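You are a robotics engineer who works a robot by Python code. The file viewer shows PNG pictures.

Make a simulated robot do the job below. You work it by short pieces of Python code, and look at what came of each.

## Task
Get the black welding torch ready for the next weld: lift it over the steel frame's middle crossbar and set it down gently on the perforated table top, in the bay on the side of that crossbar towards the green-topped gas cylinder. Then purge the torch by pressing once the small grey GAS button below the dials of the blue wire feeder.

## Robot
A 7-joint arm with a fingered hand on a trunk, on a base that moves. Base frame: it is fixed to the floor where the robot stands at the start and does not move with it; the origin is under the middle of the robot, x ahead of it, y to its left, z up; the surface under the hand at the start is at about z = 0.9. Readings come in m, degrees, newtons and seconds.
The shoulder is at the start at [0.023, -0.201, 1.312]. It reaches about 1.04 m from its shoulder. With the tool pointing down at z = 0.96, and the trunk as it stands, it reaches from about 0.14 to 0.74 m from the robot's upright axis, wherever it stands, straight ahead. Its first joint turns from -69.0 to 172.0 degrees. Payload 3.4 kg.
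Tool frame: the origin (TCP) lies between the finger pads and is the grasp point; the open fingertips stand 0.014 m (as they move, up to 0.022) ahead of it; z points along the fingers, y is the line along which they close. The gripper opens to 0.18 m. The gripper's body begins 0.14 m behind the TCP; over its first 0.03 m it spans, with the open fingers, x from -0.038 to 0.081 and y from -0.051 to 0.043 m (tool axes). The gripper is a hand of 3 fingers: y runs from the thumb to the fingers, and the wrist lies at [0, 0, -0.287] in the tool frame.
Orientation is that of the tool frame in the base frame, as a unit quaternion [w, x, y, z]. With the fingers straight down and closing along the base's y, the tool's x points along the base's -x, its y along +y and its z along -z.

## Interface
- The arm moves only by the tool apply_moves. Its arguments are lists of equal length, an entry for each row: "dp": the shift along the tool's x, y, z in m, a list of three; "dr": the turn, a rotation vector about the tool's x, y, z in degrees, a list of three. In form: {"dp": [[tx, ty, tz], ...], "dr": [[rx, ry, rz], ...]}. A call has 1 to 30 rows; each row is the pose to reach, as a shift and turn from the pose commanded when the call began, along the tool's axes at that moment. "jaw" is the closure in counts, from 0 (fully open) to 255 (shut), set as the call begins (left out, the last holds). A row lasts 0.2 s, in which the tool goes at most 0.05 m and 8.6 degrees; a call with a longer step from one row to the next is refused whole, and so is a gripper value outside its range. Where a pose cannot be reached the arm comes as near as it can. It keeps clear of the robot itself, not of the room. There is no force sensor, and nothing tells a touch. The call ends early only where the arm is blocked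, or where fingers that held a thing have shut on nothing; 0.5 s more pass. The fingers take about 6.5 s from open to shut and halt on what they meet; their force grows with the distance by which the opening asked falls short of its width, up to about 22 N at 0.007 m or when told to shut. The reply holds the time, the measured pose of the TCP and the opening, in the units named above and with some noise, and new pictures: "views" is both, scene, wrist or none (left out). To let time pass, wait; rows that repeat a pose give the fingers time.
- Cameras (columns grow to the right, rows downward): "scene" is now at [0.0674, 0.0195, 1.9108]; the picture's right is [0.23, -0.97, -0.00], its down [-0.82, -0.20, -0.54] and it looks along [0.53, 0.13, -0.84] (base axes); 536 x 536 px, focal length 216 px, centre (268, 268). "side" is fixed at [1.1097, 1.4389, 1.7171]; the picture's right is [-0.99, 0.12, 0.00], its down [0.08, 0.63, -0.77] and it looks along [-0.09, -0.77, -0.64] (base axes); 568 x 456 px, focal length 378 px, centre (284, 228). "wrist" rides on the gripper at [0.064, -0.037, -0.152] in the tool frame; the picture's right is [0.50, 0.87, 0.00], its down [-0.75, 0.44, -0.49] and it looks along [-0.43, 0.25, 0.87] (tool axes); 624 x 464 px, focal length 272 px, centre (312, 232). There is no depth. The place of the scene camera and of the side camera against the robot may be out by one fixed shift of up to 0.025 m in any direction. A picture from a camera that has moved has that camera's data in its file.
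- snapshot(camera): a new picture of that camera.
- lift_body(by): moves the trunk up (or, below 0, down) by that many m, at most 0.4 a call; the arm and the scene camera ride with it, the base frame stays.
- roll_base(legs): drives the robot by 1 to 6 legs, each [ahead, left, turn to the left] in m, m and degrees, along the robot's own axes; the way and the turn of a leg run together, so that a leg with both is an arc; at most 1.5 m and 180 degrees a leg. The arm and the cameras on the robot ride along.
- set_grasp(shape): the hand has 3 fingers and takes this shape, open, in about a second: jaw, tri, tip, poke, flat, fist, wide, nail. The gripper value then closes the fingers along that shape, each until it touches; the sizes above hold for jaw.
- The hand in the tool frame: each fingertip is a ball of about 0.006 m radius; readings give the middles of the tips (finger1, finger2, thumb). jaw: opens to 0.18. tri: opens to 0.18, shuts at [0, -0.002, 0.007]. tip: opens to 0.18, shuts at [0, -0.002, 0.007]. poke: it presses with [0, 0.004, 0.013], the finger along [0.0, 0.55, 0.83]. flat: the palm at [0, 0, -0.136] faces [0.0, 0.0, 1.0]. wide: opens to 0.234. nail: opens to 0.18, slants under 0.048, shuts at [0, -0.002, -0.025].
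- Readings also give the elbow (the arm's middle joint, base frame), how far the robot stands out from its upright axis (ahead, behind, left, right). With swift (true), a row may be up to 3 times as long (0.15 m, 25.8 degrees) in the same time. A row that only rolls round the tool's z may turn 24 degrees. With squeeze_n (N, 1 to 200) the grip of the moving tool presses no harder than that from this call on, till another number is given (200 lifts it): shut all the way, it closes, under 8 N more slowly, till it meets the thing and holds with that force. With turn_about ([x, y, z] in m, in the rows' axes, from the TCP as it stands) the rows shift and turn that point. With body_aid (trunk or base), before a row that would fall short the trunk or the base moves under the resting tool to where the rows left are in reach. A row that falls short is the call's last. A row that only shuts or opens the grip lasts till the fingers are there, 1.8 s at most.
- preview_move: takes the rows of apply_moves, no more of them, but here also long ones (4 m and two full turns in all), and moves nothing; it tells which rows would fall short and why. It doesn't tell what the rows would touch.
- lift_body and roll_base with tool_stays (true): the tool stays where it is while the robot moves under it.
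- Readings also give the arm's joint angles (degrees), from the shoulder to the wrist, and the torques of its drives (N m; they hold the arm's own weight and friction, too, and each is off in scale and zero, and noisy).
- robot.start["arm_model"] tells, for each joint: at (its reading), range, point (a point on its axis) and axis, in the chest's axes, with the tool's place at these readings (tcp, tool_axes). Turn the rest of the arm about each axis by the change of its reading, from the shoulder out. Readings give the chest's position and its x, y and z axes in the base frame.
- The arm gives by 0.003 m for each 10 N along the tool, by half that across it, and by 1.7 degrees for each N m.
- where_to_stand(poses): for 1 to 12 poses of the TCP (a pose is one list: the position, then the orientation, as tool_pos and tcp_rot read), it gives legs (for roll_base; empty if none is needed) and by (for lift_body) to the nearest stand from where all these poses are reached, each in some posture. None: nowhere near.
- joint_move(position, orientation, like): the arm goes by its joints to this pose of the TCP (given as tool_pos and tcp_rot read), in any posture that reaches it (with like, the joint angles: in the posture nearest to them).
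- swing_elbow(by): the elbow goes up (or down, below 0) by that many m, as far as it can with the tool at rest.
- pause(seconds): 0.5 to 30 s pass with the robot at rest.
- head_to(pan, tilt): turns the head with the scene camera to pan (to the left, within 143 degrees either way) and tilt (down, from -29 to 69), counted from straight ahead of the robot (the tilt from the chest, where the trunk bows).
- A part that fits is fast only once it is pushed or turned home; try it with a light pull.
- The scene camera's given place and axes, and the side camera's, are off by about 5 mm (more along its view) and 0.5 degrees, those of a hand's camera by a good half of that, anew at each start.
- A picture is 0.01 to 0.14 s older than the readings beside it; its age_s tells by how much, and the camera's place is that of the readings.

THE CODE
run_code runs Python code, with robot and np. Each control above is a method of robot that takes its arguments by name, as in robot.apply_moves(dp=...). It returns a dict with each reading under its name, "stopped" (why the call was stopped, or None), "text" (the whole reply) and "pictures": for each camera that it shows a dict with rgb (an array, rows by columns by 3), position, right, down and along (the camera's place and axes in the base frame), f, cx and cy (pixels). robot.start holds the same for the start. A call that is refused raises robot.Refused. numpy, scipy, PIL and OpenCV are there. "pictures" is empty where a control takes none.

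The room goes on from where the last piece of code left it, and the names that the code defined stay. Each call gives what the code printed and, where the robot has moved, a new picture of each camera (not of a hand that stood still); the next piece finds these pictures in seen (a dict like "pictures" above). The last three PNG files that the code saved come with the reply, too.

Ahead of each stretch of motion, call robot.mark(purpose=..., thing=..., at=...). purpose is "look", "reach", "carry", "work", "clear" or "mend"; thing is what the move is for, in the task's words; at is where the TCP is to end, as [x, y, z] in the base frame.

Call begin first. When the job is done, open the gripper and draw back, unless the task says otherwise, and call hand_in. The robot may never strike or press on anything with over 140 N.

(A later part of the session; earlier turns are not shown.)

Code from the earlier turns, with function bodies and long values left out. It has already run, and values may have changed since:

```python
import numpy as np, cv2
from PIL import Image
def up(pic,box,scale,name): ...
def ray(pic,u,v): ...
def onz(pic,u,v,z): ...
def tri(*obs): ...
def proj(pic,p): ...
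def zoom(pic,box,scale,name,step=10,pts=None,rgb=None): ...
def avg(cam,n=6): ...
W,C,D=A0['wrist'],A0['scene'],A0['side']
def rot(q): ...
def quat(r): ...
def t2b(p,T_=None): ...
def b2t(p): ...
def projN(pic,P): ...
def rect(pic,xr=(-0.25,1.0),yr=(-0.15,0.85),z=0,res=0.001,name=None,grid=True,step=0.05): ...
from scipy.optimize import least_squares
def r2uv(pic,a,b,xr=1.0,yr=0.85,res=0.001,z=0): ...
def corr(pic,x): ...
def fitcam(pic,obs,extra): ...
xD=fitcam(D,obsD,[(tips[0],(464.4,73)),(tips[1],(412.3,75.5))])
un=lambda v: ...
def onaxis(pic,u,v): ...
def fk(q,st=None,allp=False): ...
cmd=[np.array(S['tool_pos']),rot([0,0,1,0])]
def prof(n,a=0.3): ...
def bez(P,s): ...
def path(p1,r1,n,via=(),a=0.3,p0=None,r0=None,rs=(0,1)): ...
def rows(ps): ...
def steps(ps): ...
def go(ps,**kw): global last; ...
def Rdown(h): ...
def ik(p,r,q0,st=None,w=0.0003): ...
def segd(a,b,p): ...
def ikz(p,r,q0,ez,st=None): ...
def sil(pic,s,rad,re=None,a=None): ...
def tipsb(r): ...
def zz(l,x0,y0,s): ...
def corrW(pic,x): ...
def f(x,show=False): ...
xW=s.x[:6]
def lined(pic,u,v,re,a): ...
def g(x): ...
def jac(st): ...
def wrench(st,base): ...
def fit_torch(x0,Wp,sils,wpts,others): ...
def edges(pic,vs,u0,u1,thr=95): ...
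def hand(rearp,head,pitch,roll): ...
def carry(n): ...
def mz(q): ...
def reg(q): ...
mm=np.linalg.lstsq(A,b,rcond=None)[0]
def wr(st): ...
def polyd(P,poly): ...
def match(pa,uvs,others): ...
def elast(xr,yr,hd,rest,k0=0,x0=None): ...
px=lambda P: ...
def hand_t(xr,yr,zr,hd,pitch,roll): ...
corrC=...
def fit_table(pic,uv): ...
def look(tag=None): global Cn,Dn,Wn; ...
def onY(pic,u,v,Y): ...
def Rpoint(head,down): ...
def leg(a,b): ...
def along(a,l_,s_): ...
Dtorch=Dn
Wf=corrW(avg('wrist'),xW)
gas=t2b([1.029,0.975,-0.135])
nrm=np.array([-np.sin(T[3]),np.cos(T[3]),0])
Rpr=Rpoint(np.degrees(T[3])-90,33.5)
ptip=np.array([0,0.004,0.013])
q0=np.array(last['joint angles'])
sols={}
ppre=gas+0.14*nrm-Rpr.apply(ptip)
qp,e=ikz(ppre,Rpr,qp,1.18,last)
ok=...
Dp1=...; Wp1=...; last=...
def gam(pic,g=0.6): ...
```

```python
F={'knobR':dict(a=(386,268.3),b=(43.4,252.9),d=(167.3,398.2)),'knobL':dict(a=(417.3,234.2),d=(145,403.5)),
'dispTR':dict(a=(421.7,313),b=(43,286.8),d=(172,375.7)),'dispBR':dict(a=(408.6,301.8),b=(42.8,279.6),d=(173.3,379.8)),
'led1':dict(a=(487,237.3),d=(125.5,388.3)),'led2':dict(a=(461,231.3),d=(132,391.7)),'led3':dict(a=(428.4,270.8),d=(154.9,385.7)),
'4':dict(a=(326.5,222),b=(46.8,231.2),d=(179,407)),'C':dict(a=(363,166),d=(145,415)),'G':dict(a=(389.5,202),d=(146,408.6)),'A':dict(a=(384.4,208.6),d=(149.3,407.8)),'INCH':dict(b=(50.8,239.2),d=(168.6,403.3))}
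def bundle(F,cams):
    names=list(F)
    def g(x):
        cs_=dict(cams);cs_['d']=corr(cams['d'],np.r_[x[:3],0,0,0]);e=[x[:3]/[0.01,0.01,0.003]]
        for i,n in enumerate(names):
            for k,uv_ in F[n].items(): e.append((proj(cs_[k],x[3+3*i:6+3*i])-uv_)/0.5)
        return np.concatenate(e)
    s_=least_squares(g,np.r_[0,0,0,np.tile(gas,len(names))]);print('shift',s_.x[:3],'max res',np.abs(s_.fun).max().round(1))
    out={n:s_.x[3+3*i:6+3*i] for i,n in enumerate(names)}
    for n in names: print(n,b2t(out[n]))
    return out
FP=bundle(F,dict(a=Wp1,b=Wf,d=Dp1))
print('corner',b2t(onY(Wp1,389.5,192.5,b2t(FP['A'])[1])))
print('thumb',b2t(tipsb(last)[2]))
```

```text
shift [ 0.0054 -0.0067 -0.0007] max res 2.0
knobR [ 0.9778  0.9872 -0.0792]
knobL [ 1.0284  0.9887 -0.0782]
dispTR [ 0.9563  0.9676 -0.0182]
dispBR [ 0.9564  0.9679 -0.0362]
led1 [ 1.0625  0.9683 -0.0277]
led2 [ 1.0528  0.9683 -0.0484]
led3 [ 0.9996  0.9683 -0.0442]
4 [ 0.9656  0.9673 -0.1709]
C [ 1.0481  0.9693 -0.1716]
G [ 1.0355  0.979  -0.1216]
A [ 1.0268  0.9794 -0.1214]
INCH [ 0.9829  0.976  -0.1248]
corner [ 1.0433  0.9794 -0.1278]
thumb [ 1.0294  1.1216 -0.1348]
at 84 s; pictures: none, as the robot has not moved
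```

```python
gas=t2b([1.028,0.9785,-0.1215]);tc=np.array([0.0005,0.0,0.008])
p6=gas+(0.006+0.022)*nrm-Rpr.apply(tc)
robot.mark(purpose='reach',thing='grey GAS button of the blue wire feeder',at=(gas+0.006*nrm-Rpr.apply(tc)).tolist())
r=go(path(p6,Rpr,9,via=[p6+0.04*nrm]))
Wp2=corrW(avg('wrist',10),xW);Dp2=corr(avg('side'),xD);rp2=last
zoom(Wp2,(240,130,560,390),3.8,'a.png',step=20,pts=list(FP.values())+tipsb(last),rgb=gam(Wp2));zoom(Dp2,(100,350,210,456),9,'b.png')
```

```text
t: 86.6
tool_pos: [1.3687, 1.0053, 0.7816]
tcp_rot: [0.47, 0.881, 0.053, 0.028]
width: 0.0
shape: poke
fingertips: [[0.0149, 0.0085, -0.0462], [-0.0142, 0.008, -0.0459], [0.0008, 0.0001, 0.008]]
joint angles: [57.0, 61.6, -111.2, 85.3, -4.7, -56.5, 132.1]
joint torques: [15.89, 8.84, 6.89, 0.61, -0.44, -0.44, -0.09]
elbow: [1.0831, 1.3257, 1.1847]
joints allow a turn about the tool's z of: [310.0, -320.0]
trunk travel left (down, up): [-0.417, 0.125]
robot x, y, heading: [1.2972, 1.8445, -42.5]
stands out: [0.642, 0.284, 0.268, 0.606]
chest position: [1.2975, 1.8307, 1.3105]
chest axes: [[0.7352, -0.6777, -0.0127], [0.6778, 0.7352, 0.0056], [0.0055, -0.0127, 0.9999]]
head pan, tilt: [13.6, 57.1]
stopped None err [0.0013 0.     0.0001] [0.3374 0.0684 0.0627]
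at 87 s; pictures: scene, wrist, side, a.png, b.png
```

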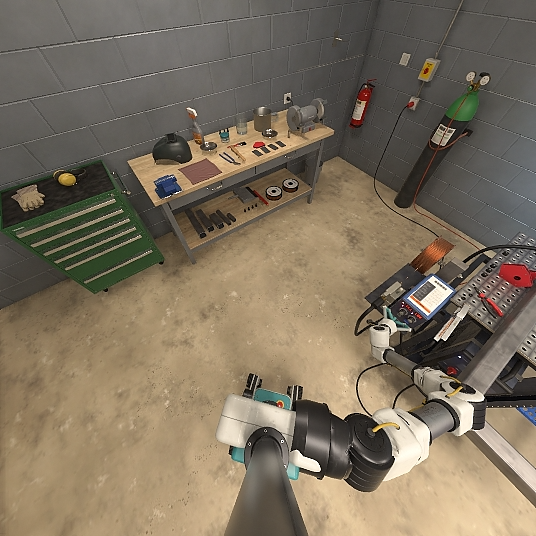

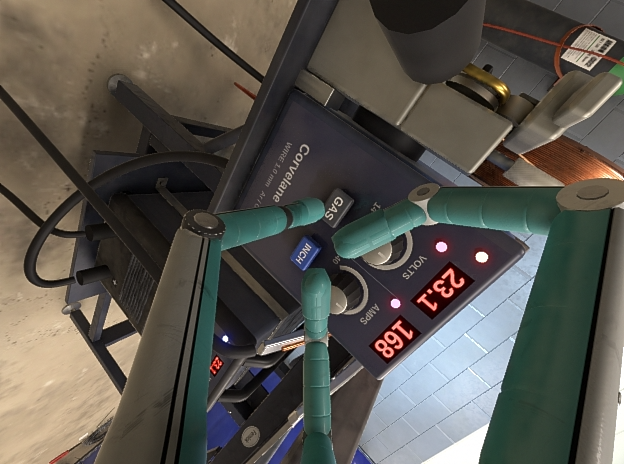

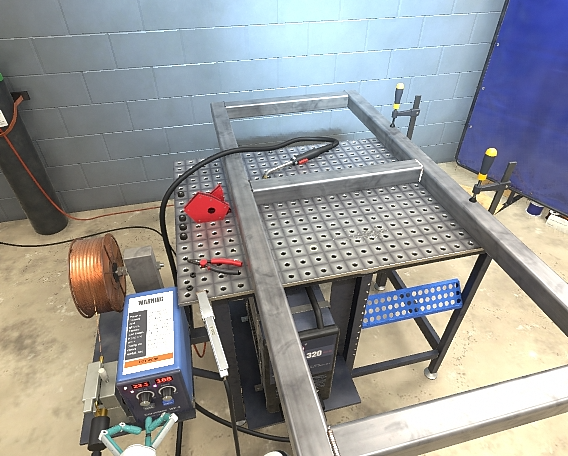

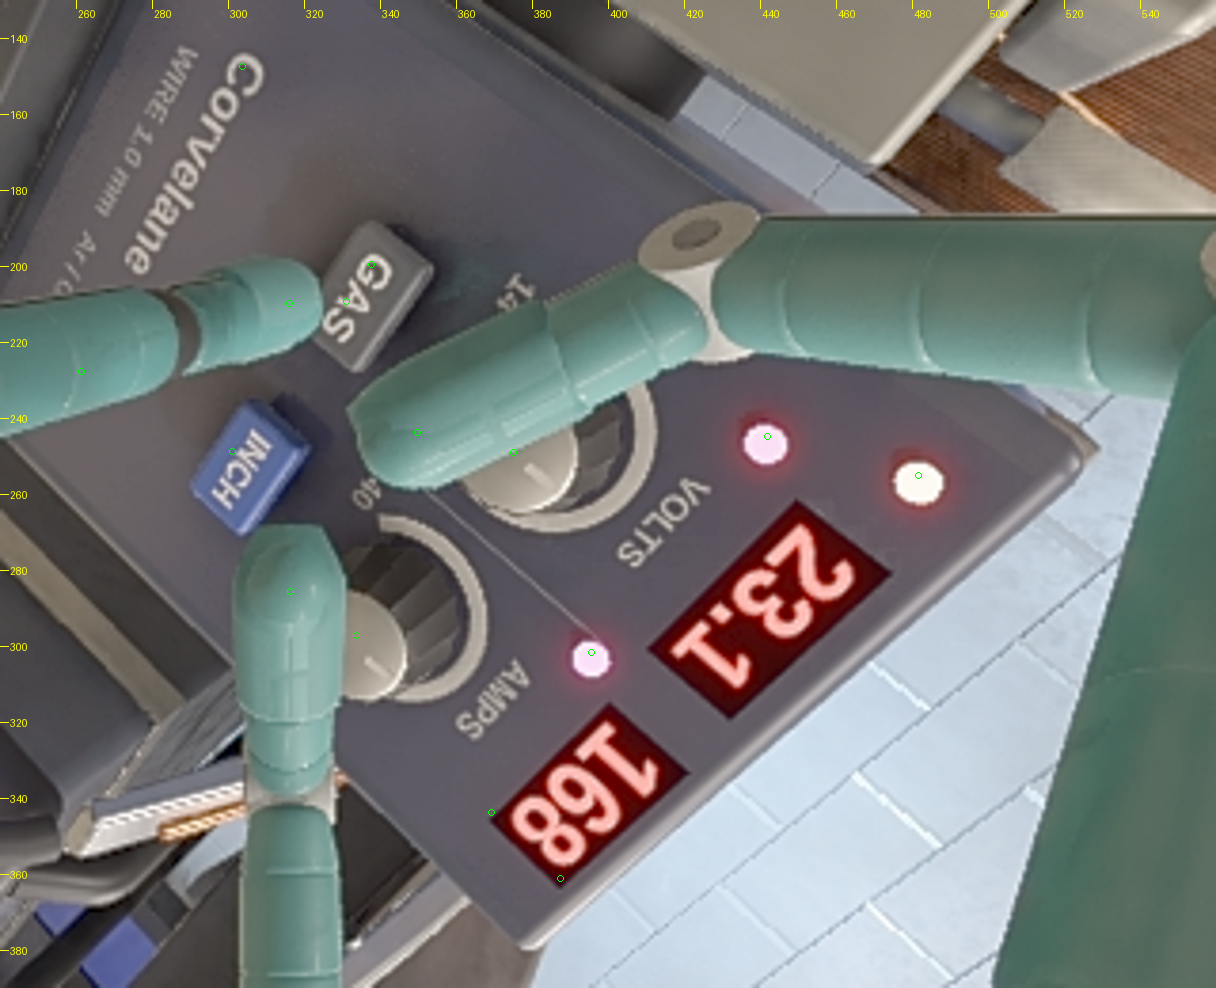

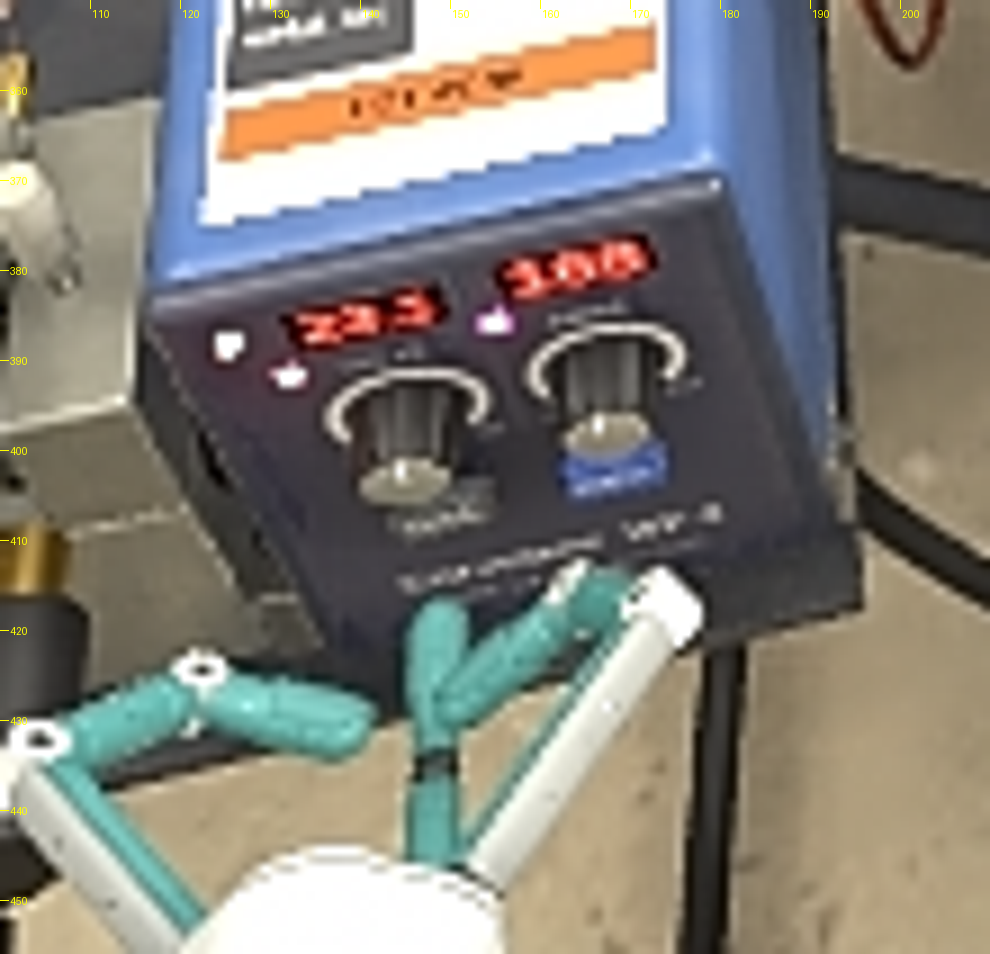

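```python
for n,uv_ in {'led1':(481.7,257),'led2':(441.5,246.7),'led3':(395.5,303.4),'dispTR':(387.4,363.5),'dispBR':(369,345.5),'C':(304,149.7),'G':(337.6,201.8),'A':(332.3,208.6),'INCH':(303.6,253.3),'knobR':(335.5,299.7)}.items(): F[n]['c']=uv_
F['thumb']=dict(c=(315,208),d=(148.7,419.7))
FP=bundle(F,dict(a=Wp1,b=Wf,c=Wp2,d=Dp1))
print('thumb reading',b2t(tipsb(last)[2]),'cmd',b2t(cmd[0]+Rpr.apply(tc)))
Yb=np.mean([b2t(FP[n])[1] for n in('G','A','INCH')])
cen=b2t(onY(Wp2,333.5,208,Yb));th_=b2t(FP['thumb']);dlt=cen-th_;print('centre',cen,'delta',dlt)
if abs(dlt[0])<0.005 and abs(dlt[2])<0.005 and 0.022<-dlt[1]<0.036:
    lat_=t2b([dlt[0],0,dlt[2]])-t2b([0,0,0]);gap=-dlt[1]-0.006
    p7=cmd[0]+lat_-(gap+0.0055)*nrm
    robot.mark(purpose='work',thing='grey GAS button of the blue wire feeder',at=p7.tolist())
    p0_=cmd[0].copy();ps=[(p0_+lat_*min(1,s_*2)-(gap+0.0055)*nrm*s_,Rpr) for s_ in(0.1,0.28,0.46,0.62,0.74,0.83,0.9,0.96,1.0)]
    r=go(ps)
    Wp3=corrW(avg('wrist',3),xW)
    zoom(Wp2,(280,170,380,280),10,'a.png',rgb=gam(Wp2));zoom(Wp3,(280,170,380,280),10,'b.png',pts=[FP[n] for n in('G','A','INCH')],rgb=gam(Wp3))
```

```text
shift [ 0.0057 -0.0072 -0.0018] max res 2.5
knobR [ 0.9779  0.9879 -0.0778]
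knobL [ 1.0284  0.9889 -0.0782]
dispTR [ 0.9561  0.9686 -0.0177]
dispBR [ 0.9561  0.9687 -0.0359]
led1 [ 1.062   0.9692 -0.0273]
led2 [ 1.0522  0.9692 -0.0481]
led3 [ 0.9993  0.9693 -0.0439]
4 [ 0.9657  0.9674 -0.1708]
C [ 1.0473  0.9696 -0.1707]
G [ 1.0348  0.9798 -0.1208]
A [ 1.0272  0.9787 -0.1214]
INCH [ 0.983   0.9781 -0.1205]
thumb [ 1.0301  1.0068 -0.1226]
thumb reading [ 1.0296  1.0064 -0.1214] cmd [ 1.028   1.0065 -0.1215]
centre [ 1.0285  0.9789 -0.1207] delta [-0.0017 -0.0279  0.0019]
t: 88.6
tool_pos: [1.3706, 0.9793, 0.7828]
tcp_rot: [0.47, 0.881, 0.053, 0.028]
width: 0.0
shape: poke
fingertips: [[0.0149, 0.0085, -0.0462], [-0.0142, 0.008, -0.0459], [-0.0001, -0.0013, 0.0082]]
joint angles: [57.4, 60.7, -110.2, 80.8, -3.6, -52.6, 130.8]
joint torques: [17.35, 9.85, 7.61, -1.51, -0.51, -0.69, -0.1]
elbow: [1.0902, 1.3248, 1.1832]
joints allow a turn about the tool's z of: [310.0, -320.0]
trunk travel left (down, up): [-0.417, 0.125]
robot x, y, heading: [1.2972, 1.8445, -42.5]
stands out: [0.66, 0.284, 0.268, 0.619]
chest position: [1.2975, 1.831, 1.3105]
chest axes: [[0.7352, -0.6777, -0.0125], [0.6778, 0.7352, 0.0055], [0.0055, -0.0125, 0.9999]]
head pan, tilt: [13.6, 57.1]
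stopped None err [ 0.0016  0.0014 -0.0006] [0.3374 0.0684 0.0627]
at 90 s; pictures: scene, wrist, side, a.png, b.png
```

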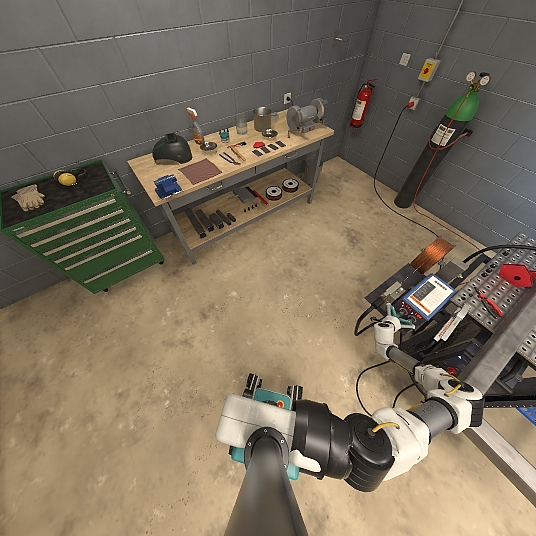

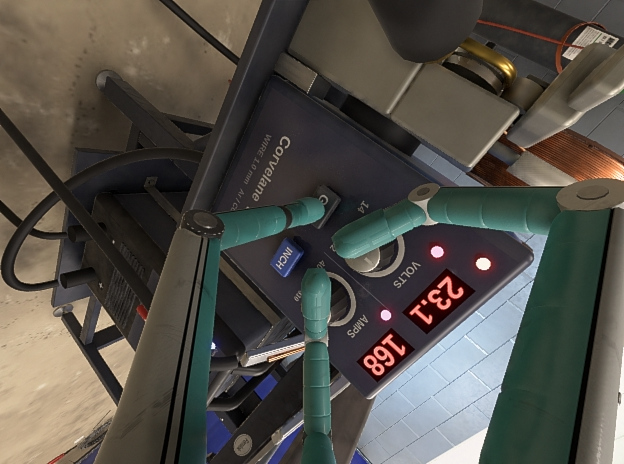

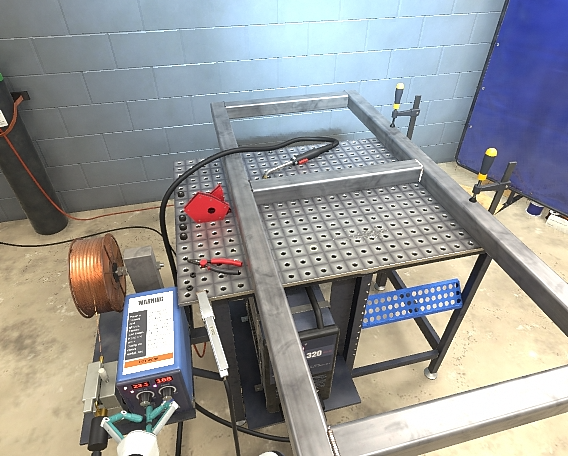

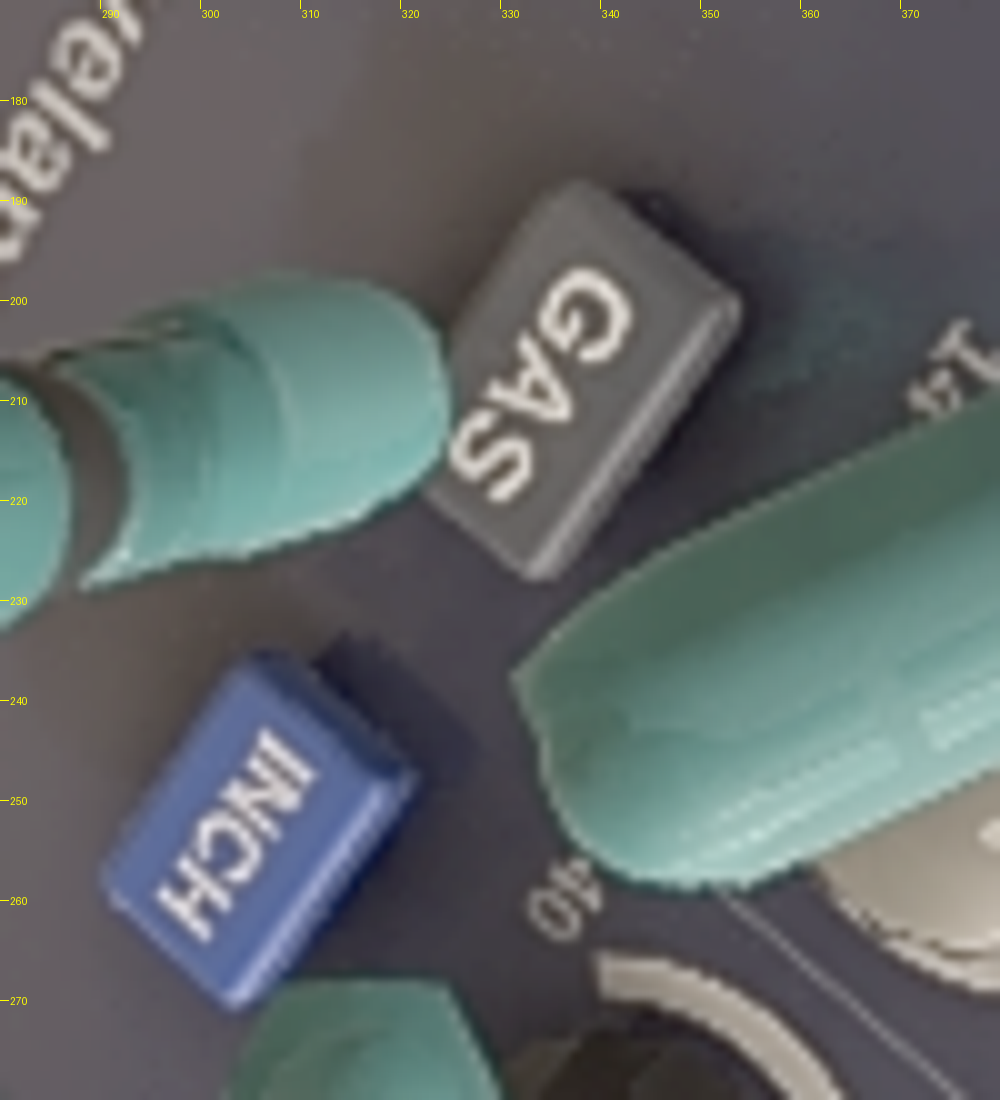

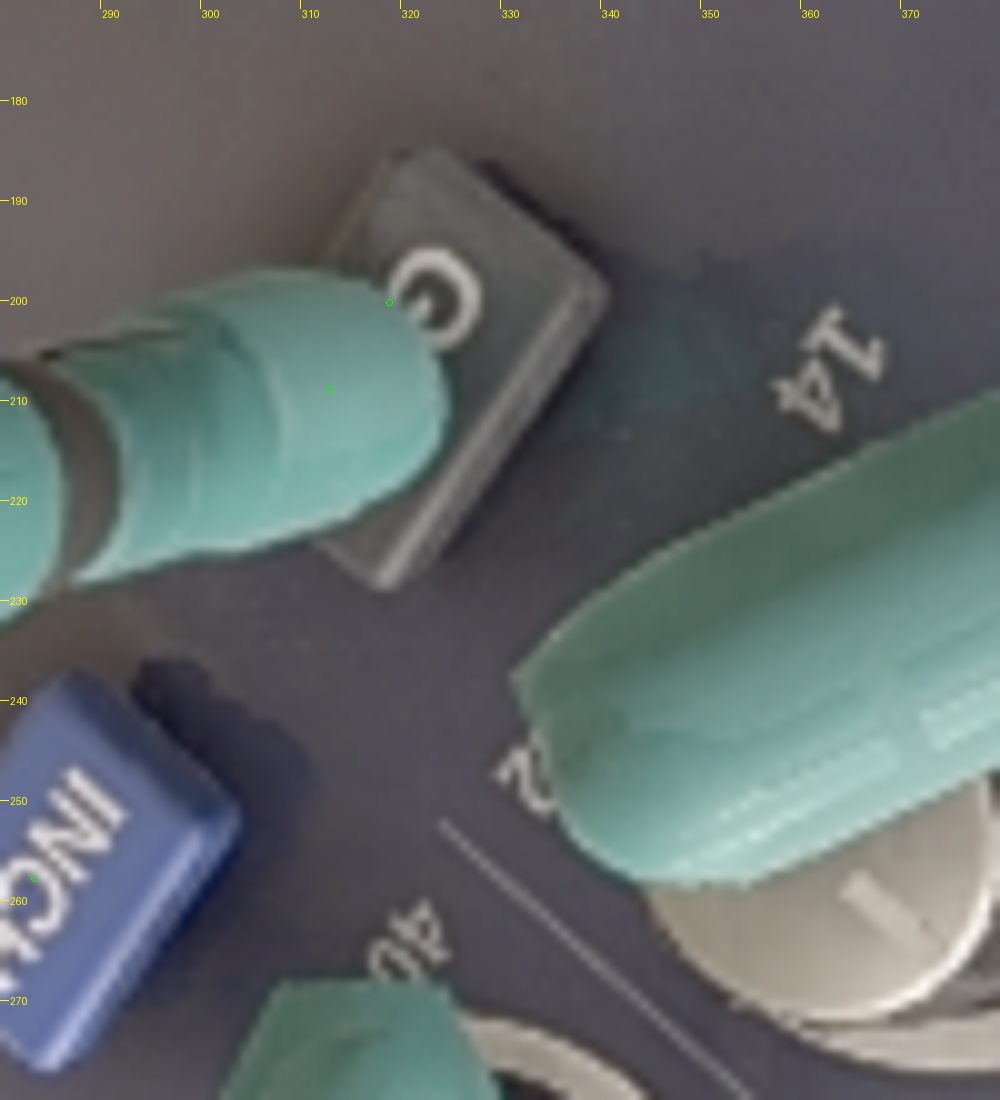

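```python
def panel(pic,Y,xr=(0.94,1.08),zr=(-0.19,-0.02),res=0.0002):
    xs=np.arange(xr[1],xr[0],-res);zs=np.arange(zr[1],zr[0],-res);Z,X=np.meshgrid(zs,xs,indexing='ij')
    uv=projN(pic,t2b(np.stack([X.ravel(),np.full(X.size,Y),Z.ravel()],1))).reshape(*X.shape,2).astype(np.float32)-0.5
    return cv2.remap(pic['rgb'],uv[...,0],uv[...,1],cv2.INTER_CUBIC)
def shift(a,b,x0,x1,z0,z1,m=25):
    c0,c1=int((1.08-x1)/0.0002),int((1.08-x0)/0.0002);r0,r1=int((-0.02-z1)/0.0002),int((-0.02-z0)/0.0002)
    t=a[r0:r1,c0:c1,0];im=b[r0-m:r1+m,c0-m:c1+m,0];res=cv2.matchTemplate(im,t,cv2.TM_CCOEFF_NORMED);_,v,_,l_=cv2.minMaxLoc(res)
    return np.array([(l_[0]-m)*0.2,(l_[1]-m)*0.2]),round(v,2)
def travel(pic):
    a,b=panel(Wp2,Yb),panel(pic,Yb)
    si=shift(b,a,0.972,0.994,-0.126,-0.115);sg_=shift(b,a,1.033,1.047,-0.123,-0.108)
    cam=b2t(pic['position']);k=(cam[0]-1.038)/(cam[1]-Yb)
    print(si,sg_,'travel mm',(si[0][0]-sg_[0][0])/k)
    Image.fromarray(np.hstack([a,b])).save('a.png')
Wp3=corrW(avg('wrist',8),xW);travel(Wp3)
```

```text
(array([1. , 0.4]), 0.96) (array([2. , 1.4]), 0.88) travel mm -2.9948958349732875
at 90 s; pictures: a.png
```

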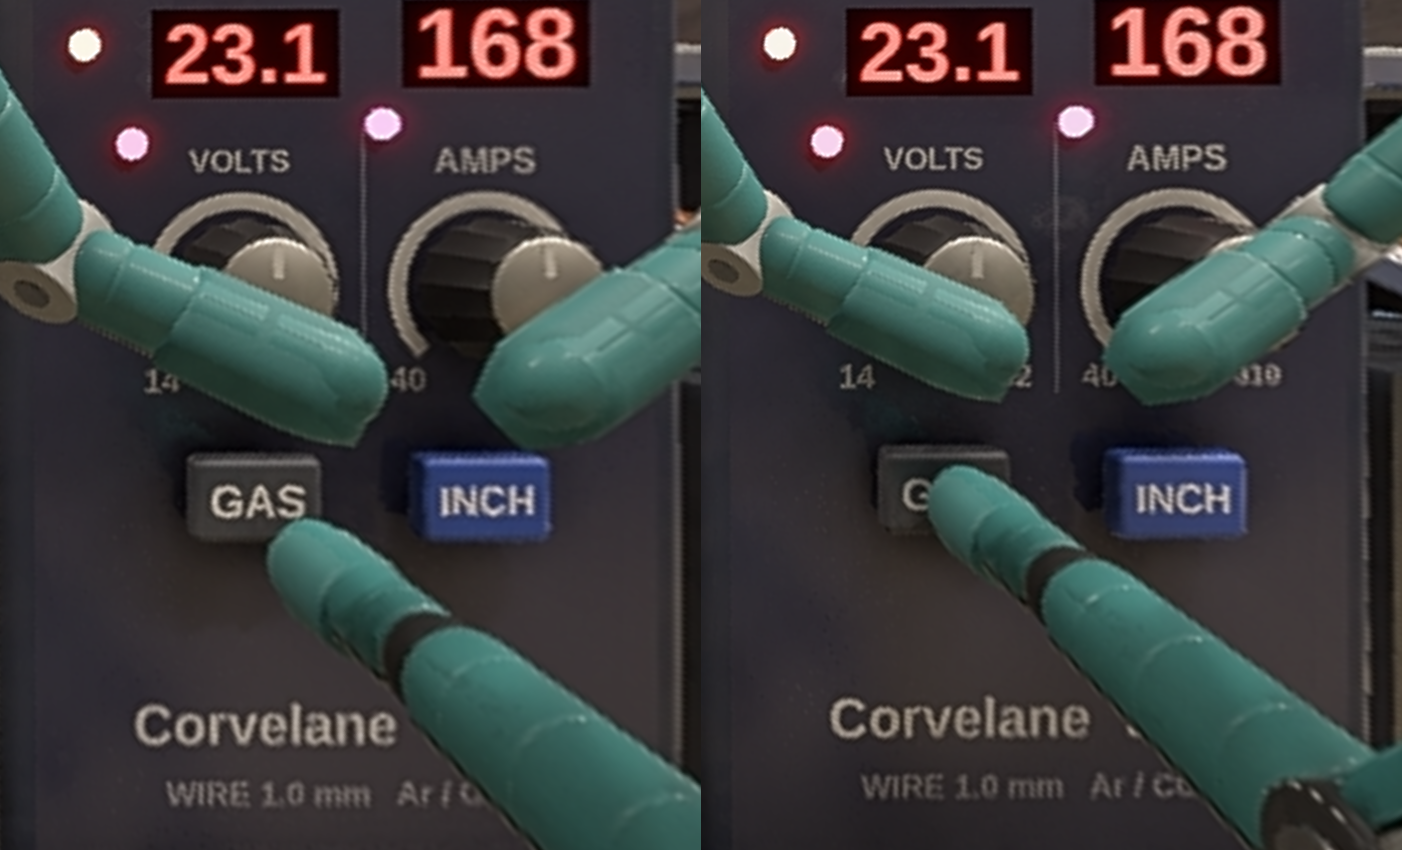

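```python
p8=cmd[0]-0.002*nrm
r=go([(cmd[0]-0.001*nrm,Rpr),(p8,Rpr)])
Wp4=corrW(avg('wrist',6),xW);travel(Wp4)
```

```text
t: 90.4
tool_pos: [1.3705, 0.9794, 0.7826]
tcp_rot: [0.469, 0.881, 0.055, 0.028]
width: 0.0
shape: poke
fingertips: [[0.0149, 0.0085, -0.0462], [-0.0142, 0.008, -0.0459], [-0.0002, -0.0002, 0.0074]]
joint angles: [57.4, 60.7, -110.1, 80.7, -3.5, -52.4, 130.6]
joint torques: [18.86, 9.96, 8.59, -2.95, -0.78, -0.91, -0.08]
elbow: [1.0857, 1.3236, 1.1838]
joints allow a turn about the tool's z of: [310.0, -320.0]
trunk travel left (down, up): [-0.417, 0.125]
robot x, y, heading: [1.2972, 1.8445, -42.5]
stands out: [0.66, 0.284, 0.268, 0.619]
chest position: [1.2968, 1.8333, 1.3105]
chest axes: [[0.7351, -0.6778, -0.0122], [0.6779, 0.7351, 0.0049], [0.0056, -0.0119, 0.9999]]
head pan, tilt: [13.6, 57.1]
stopped None err [ 0.0012  0.0035 -0.0008] [0.4319 0.1827 0.2675]
(array([ 1.2, -0.8]), 0.96) (array([1.6, 0.2]), 0.9) travel mm -1.2070348408302183
at 90 s; pictures: scene, wrist, side, a.png
```

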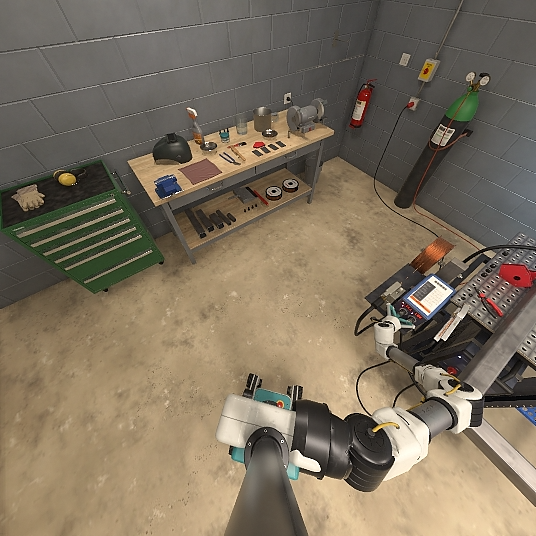

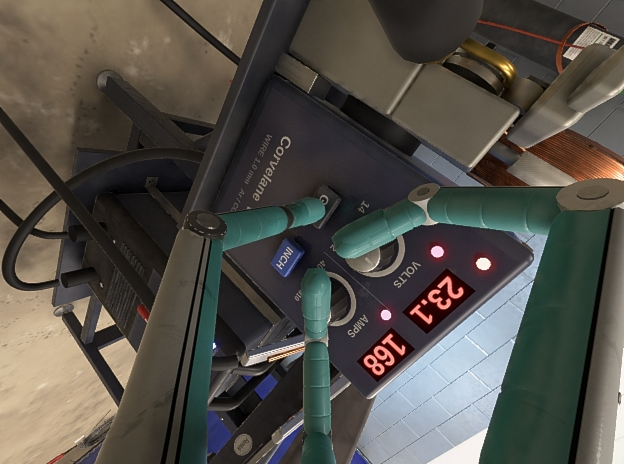

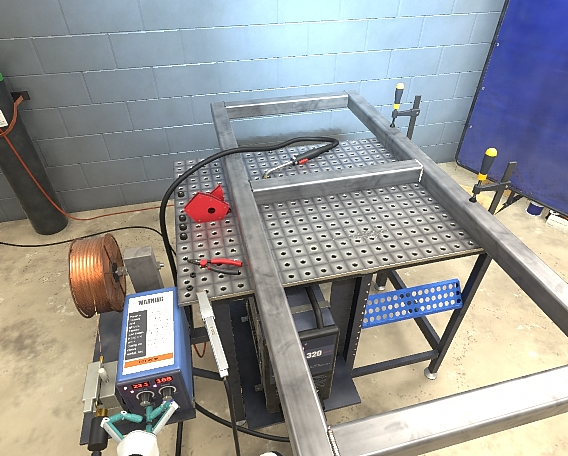

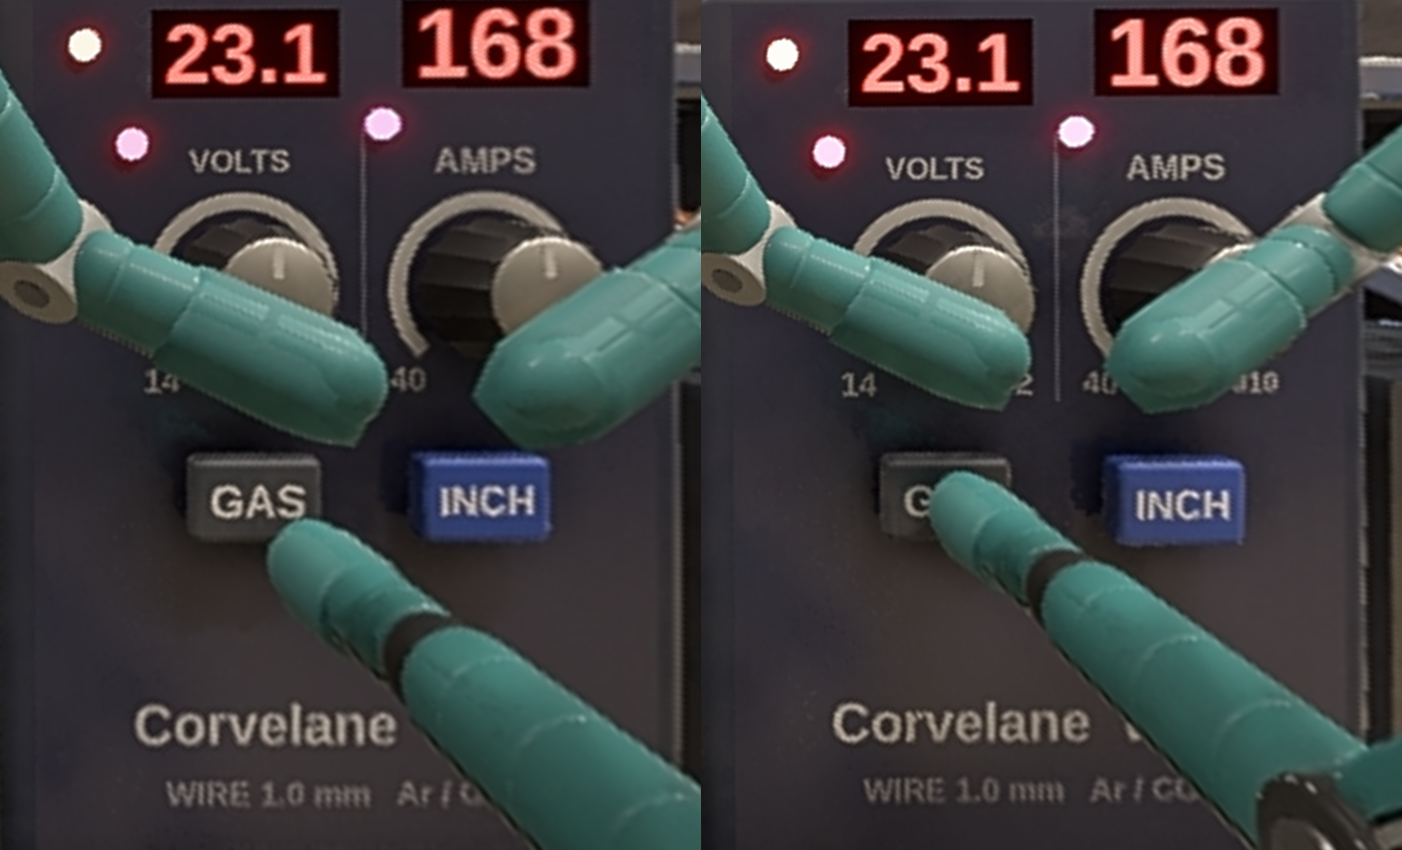

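```python
def ecc(a,b,box,mode=cv2.MOTION_TRANSLATION):
    A=a['rgb'][...,0].astype(np.float32);B=b['rgb'][...,0].astype(np.float32)
    Wm=np.array([[1,0,box[0]],[0,1,box[1]]],np.float32)
    c_,Wm=cv2.findTransformECC(A[box[1]:box[3],box[0]:box[2]].copy(),B,Wm,mode,(3,100,1e-6),None,1)
    return (Wm[:,2]-box[:2]).round(2),round(c_,3)
for n,bx_ in {'GAS top':(322,183,343,204),'INCH':(272,236,306,278),'Corvelane':(255,135,295,195),'14':(355,198,372,215),'40':(314,258,327,268)}.items(): print(n,ecc(Wp3,Wp4,bx_))
print(wrench(last,np.array(rp2['joint torques'])+reg(last['joint angles'])@mm-reg(rp2['joint angles'])@mm))
```

```text
GAS top (array([0.48, 0.02]), 0.973)
INCH (array([ 0.46, -0.21]), 0.97)
Corvelane (array([0.59, 0.  ]), 0.971)
14 (array([ 0.4 , -0.04]), 0.958)
40 (array([0.17, 0.08]), 0.867)
[-2.4231  9.3869  3.407   0.4852  0.091  -0.0259]
at 90 s; pictures: none, as the robot has not moved
```

```python
p9=cmd[0]+0.17*nrm+[0,0,0.07]
robot.mark(purpose='clear',thing='grey GAS button of the blue wire feeder',at=p9.tolist())
r=go(path(p9,Rpr,10,via=[cmd[0]+0.11*nrm]))
r=robot.set_grasp(shape='jaw');last=r;print(r['width'],r['stopped'])
Ce=corrC(avg('scene'));De=corr(avg('side',8),xD);We=corrW(avg('wrist'),xW)
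zoom(De,(230,100,380,200),8,'a.png')
print('torch shift px',ecc(Dtorch,De,(255,135,345,182)))
df=np.abs(De['rgb'].astype(int)-D['rgb']).max(2);Image.fromarray(np.clip(df*3,0,255).astype(np.uint8)).resize((1136,912)).save('b.png')
Image.fromarray(panel(We,Yb)).save('c.png')
```

```text
t: 92.8
tool_pos: [1.3496, 1.1447, 0.8537]
tcp_rot: [0.47, 0.88, 0.054, 0.028]
width: 0.0
shape: poke
fingertips: [[0.0149, 0.0085, -0.0462], [-0.0142, 0.008, -0.0459], [-0.0002, -0.0002, 0.0074]]
joint angles: [56.9, 71.1, -112.5, 117.0, -7.9, -79.2, 130.1]
joint torques: [11.8, 8.19, 6.2, 3.51, -0.74, -0.57, -0.08]
elbow: [1.024, 1.3374, 1.2186]
joints allow a turn about the tool's z of: [50.0, -310.0]
trunk travel left (down, up): [-0.417, 0.125]
robot x, y, heading: [1.2972, 1.8445, -42.5]
stands out: [0.534, 0.284, 0.268, 0.64]
chest position: [1.2964, 1.8319, 1.3106]
chest axes: [[0.7352, -0.6777, -0.012], [0.6778, 0.7352, 0.0055], [0.0051, -0.0122, 0.9999]]
head pan, tilt: [13.6, 57.1]
stopped None err [0.0005 0.     0.0003] [0.2803 0.1194 0.1696]
0.1761 None
torch shift px (array([-0.  , -0.02]), 0.988)
at 94 s; pictures: scene, wrist, side, a.png, b.png, c.png
```

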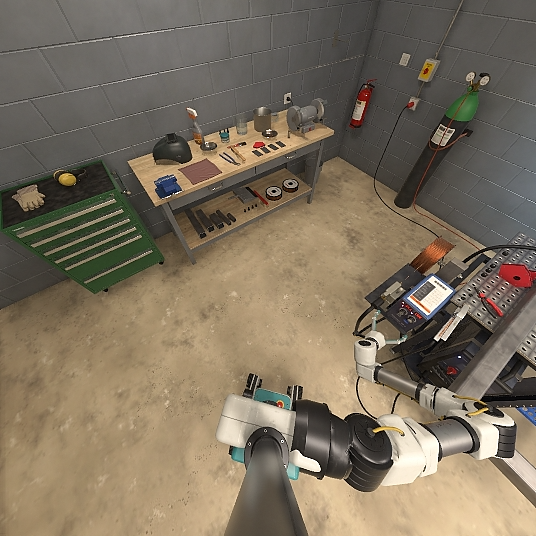

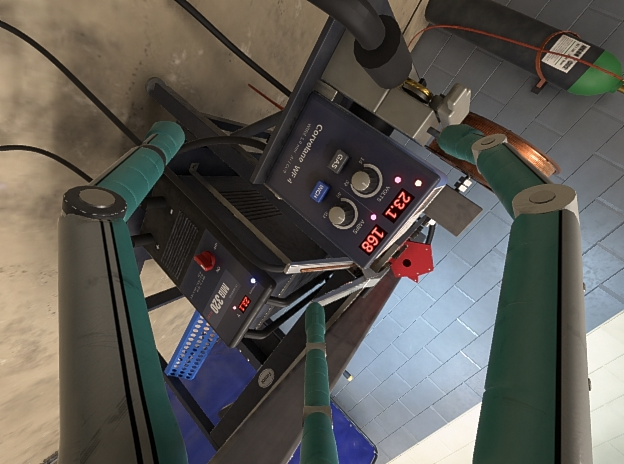

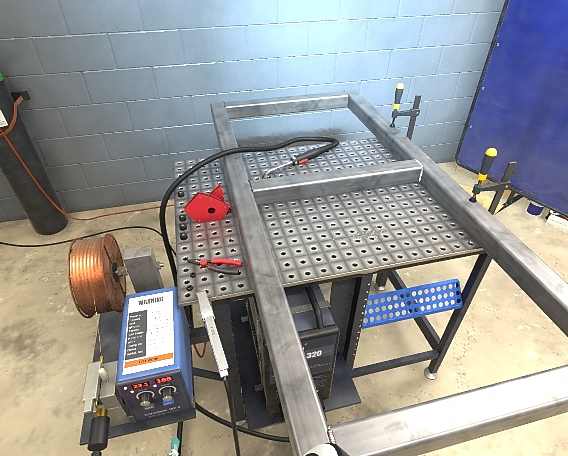

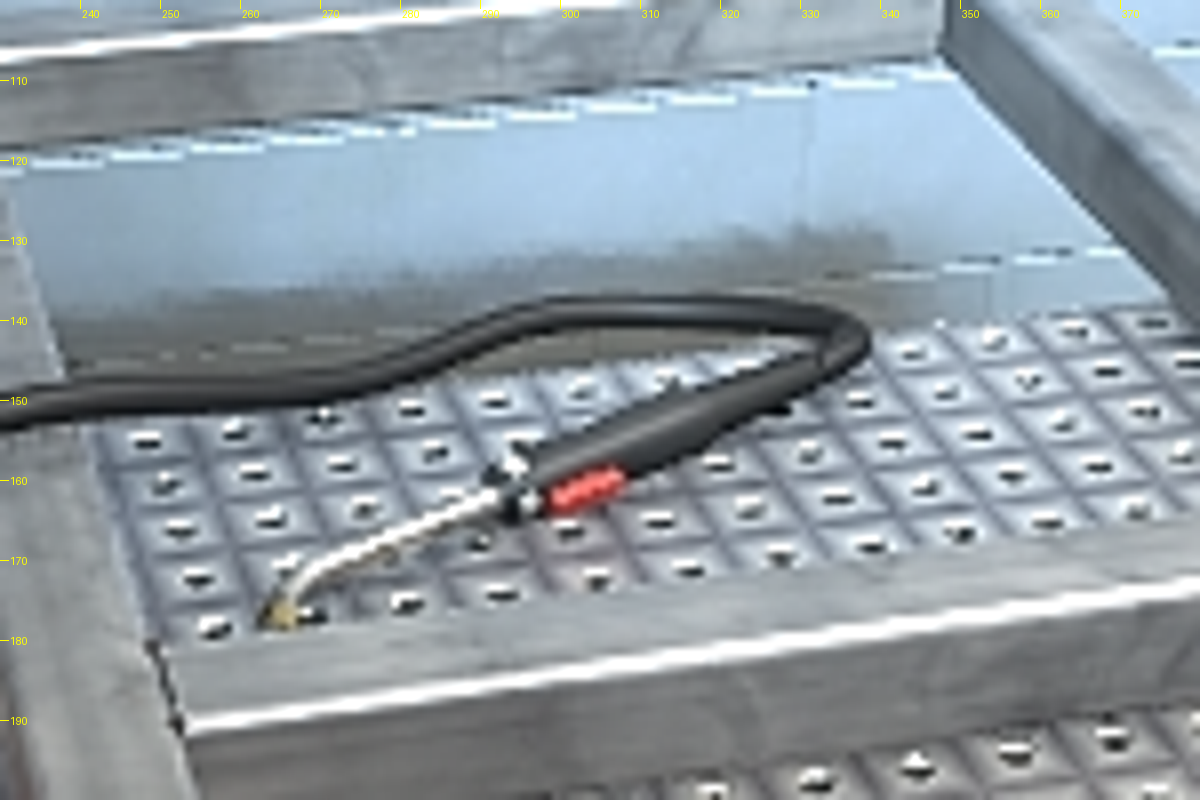

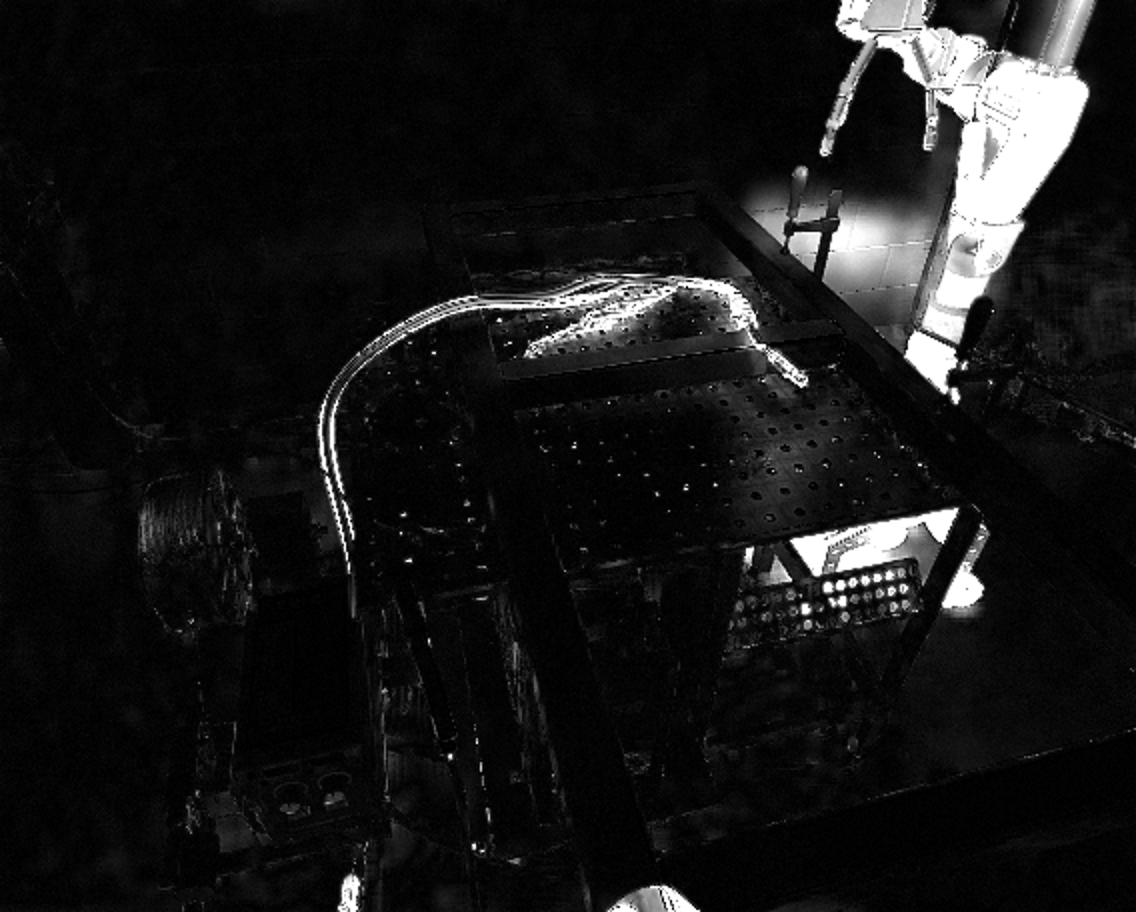

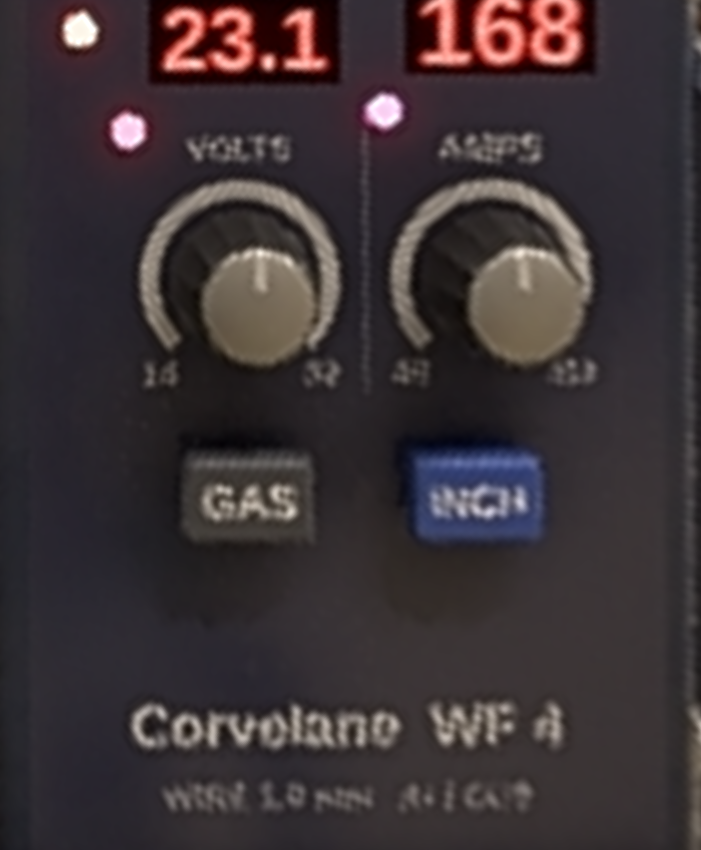

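Request:
hand_in()

```text
Handed in.
```

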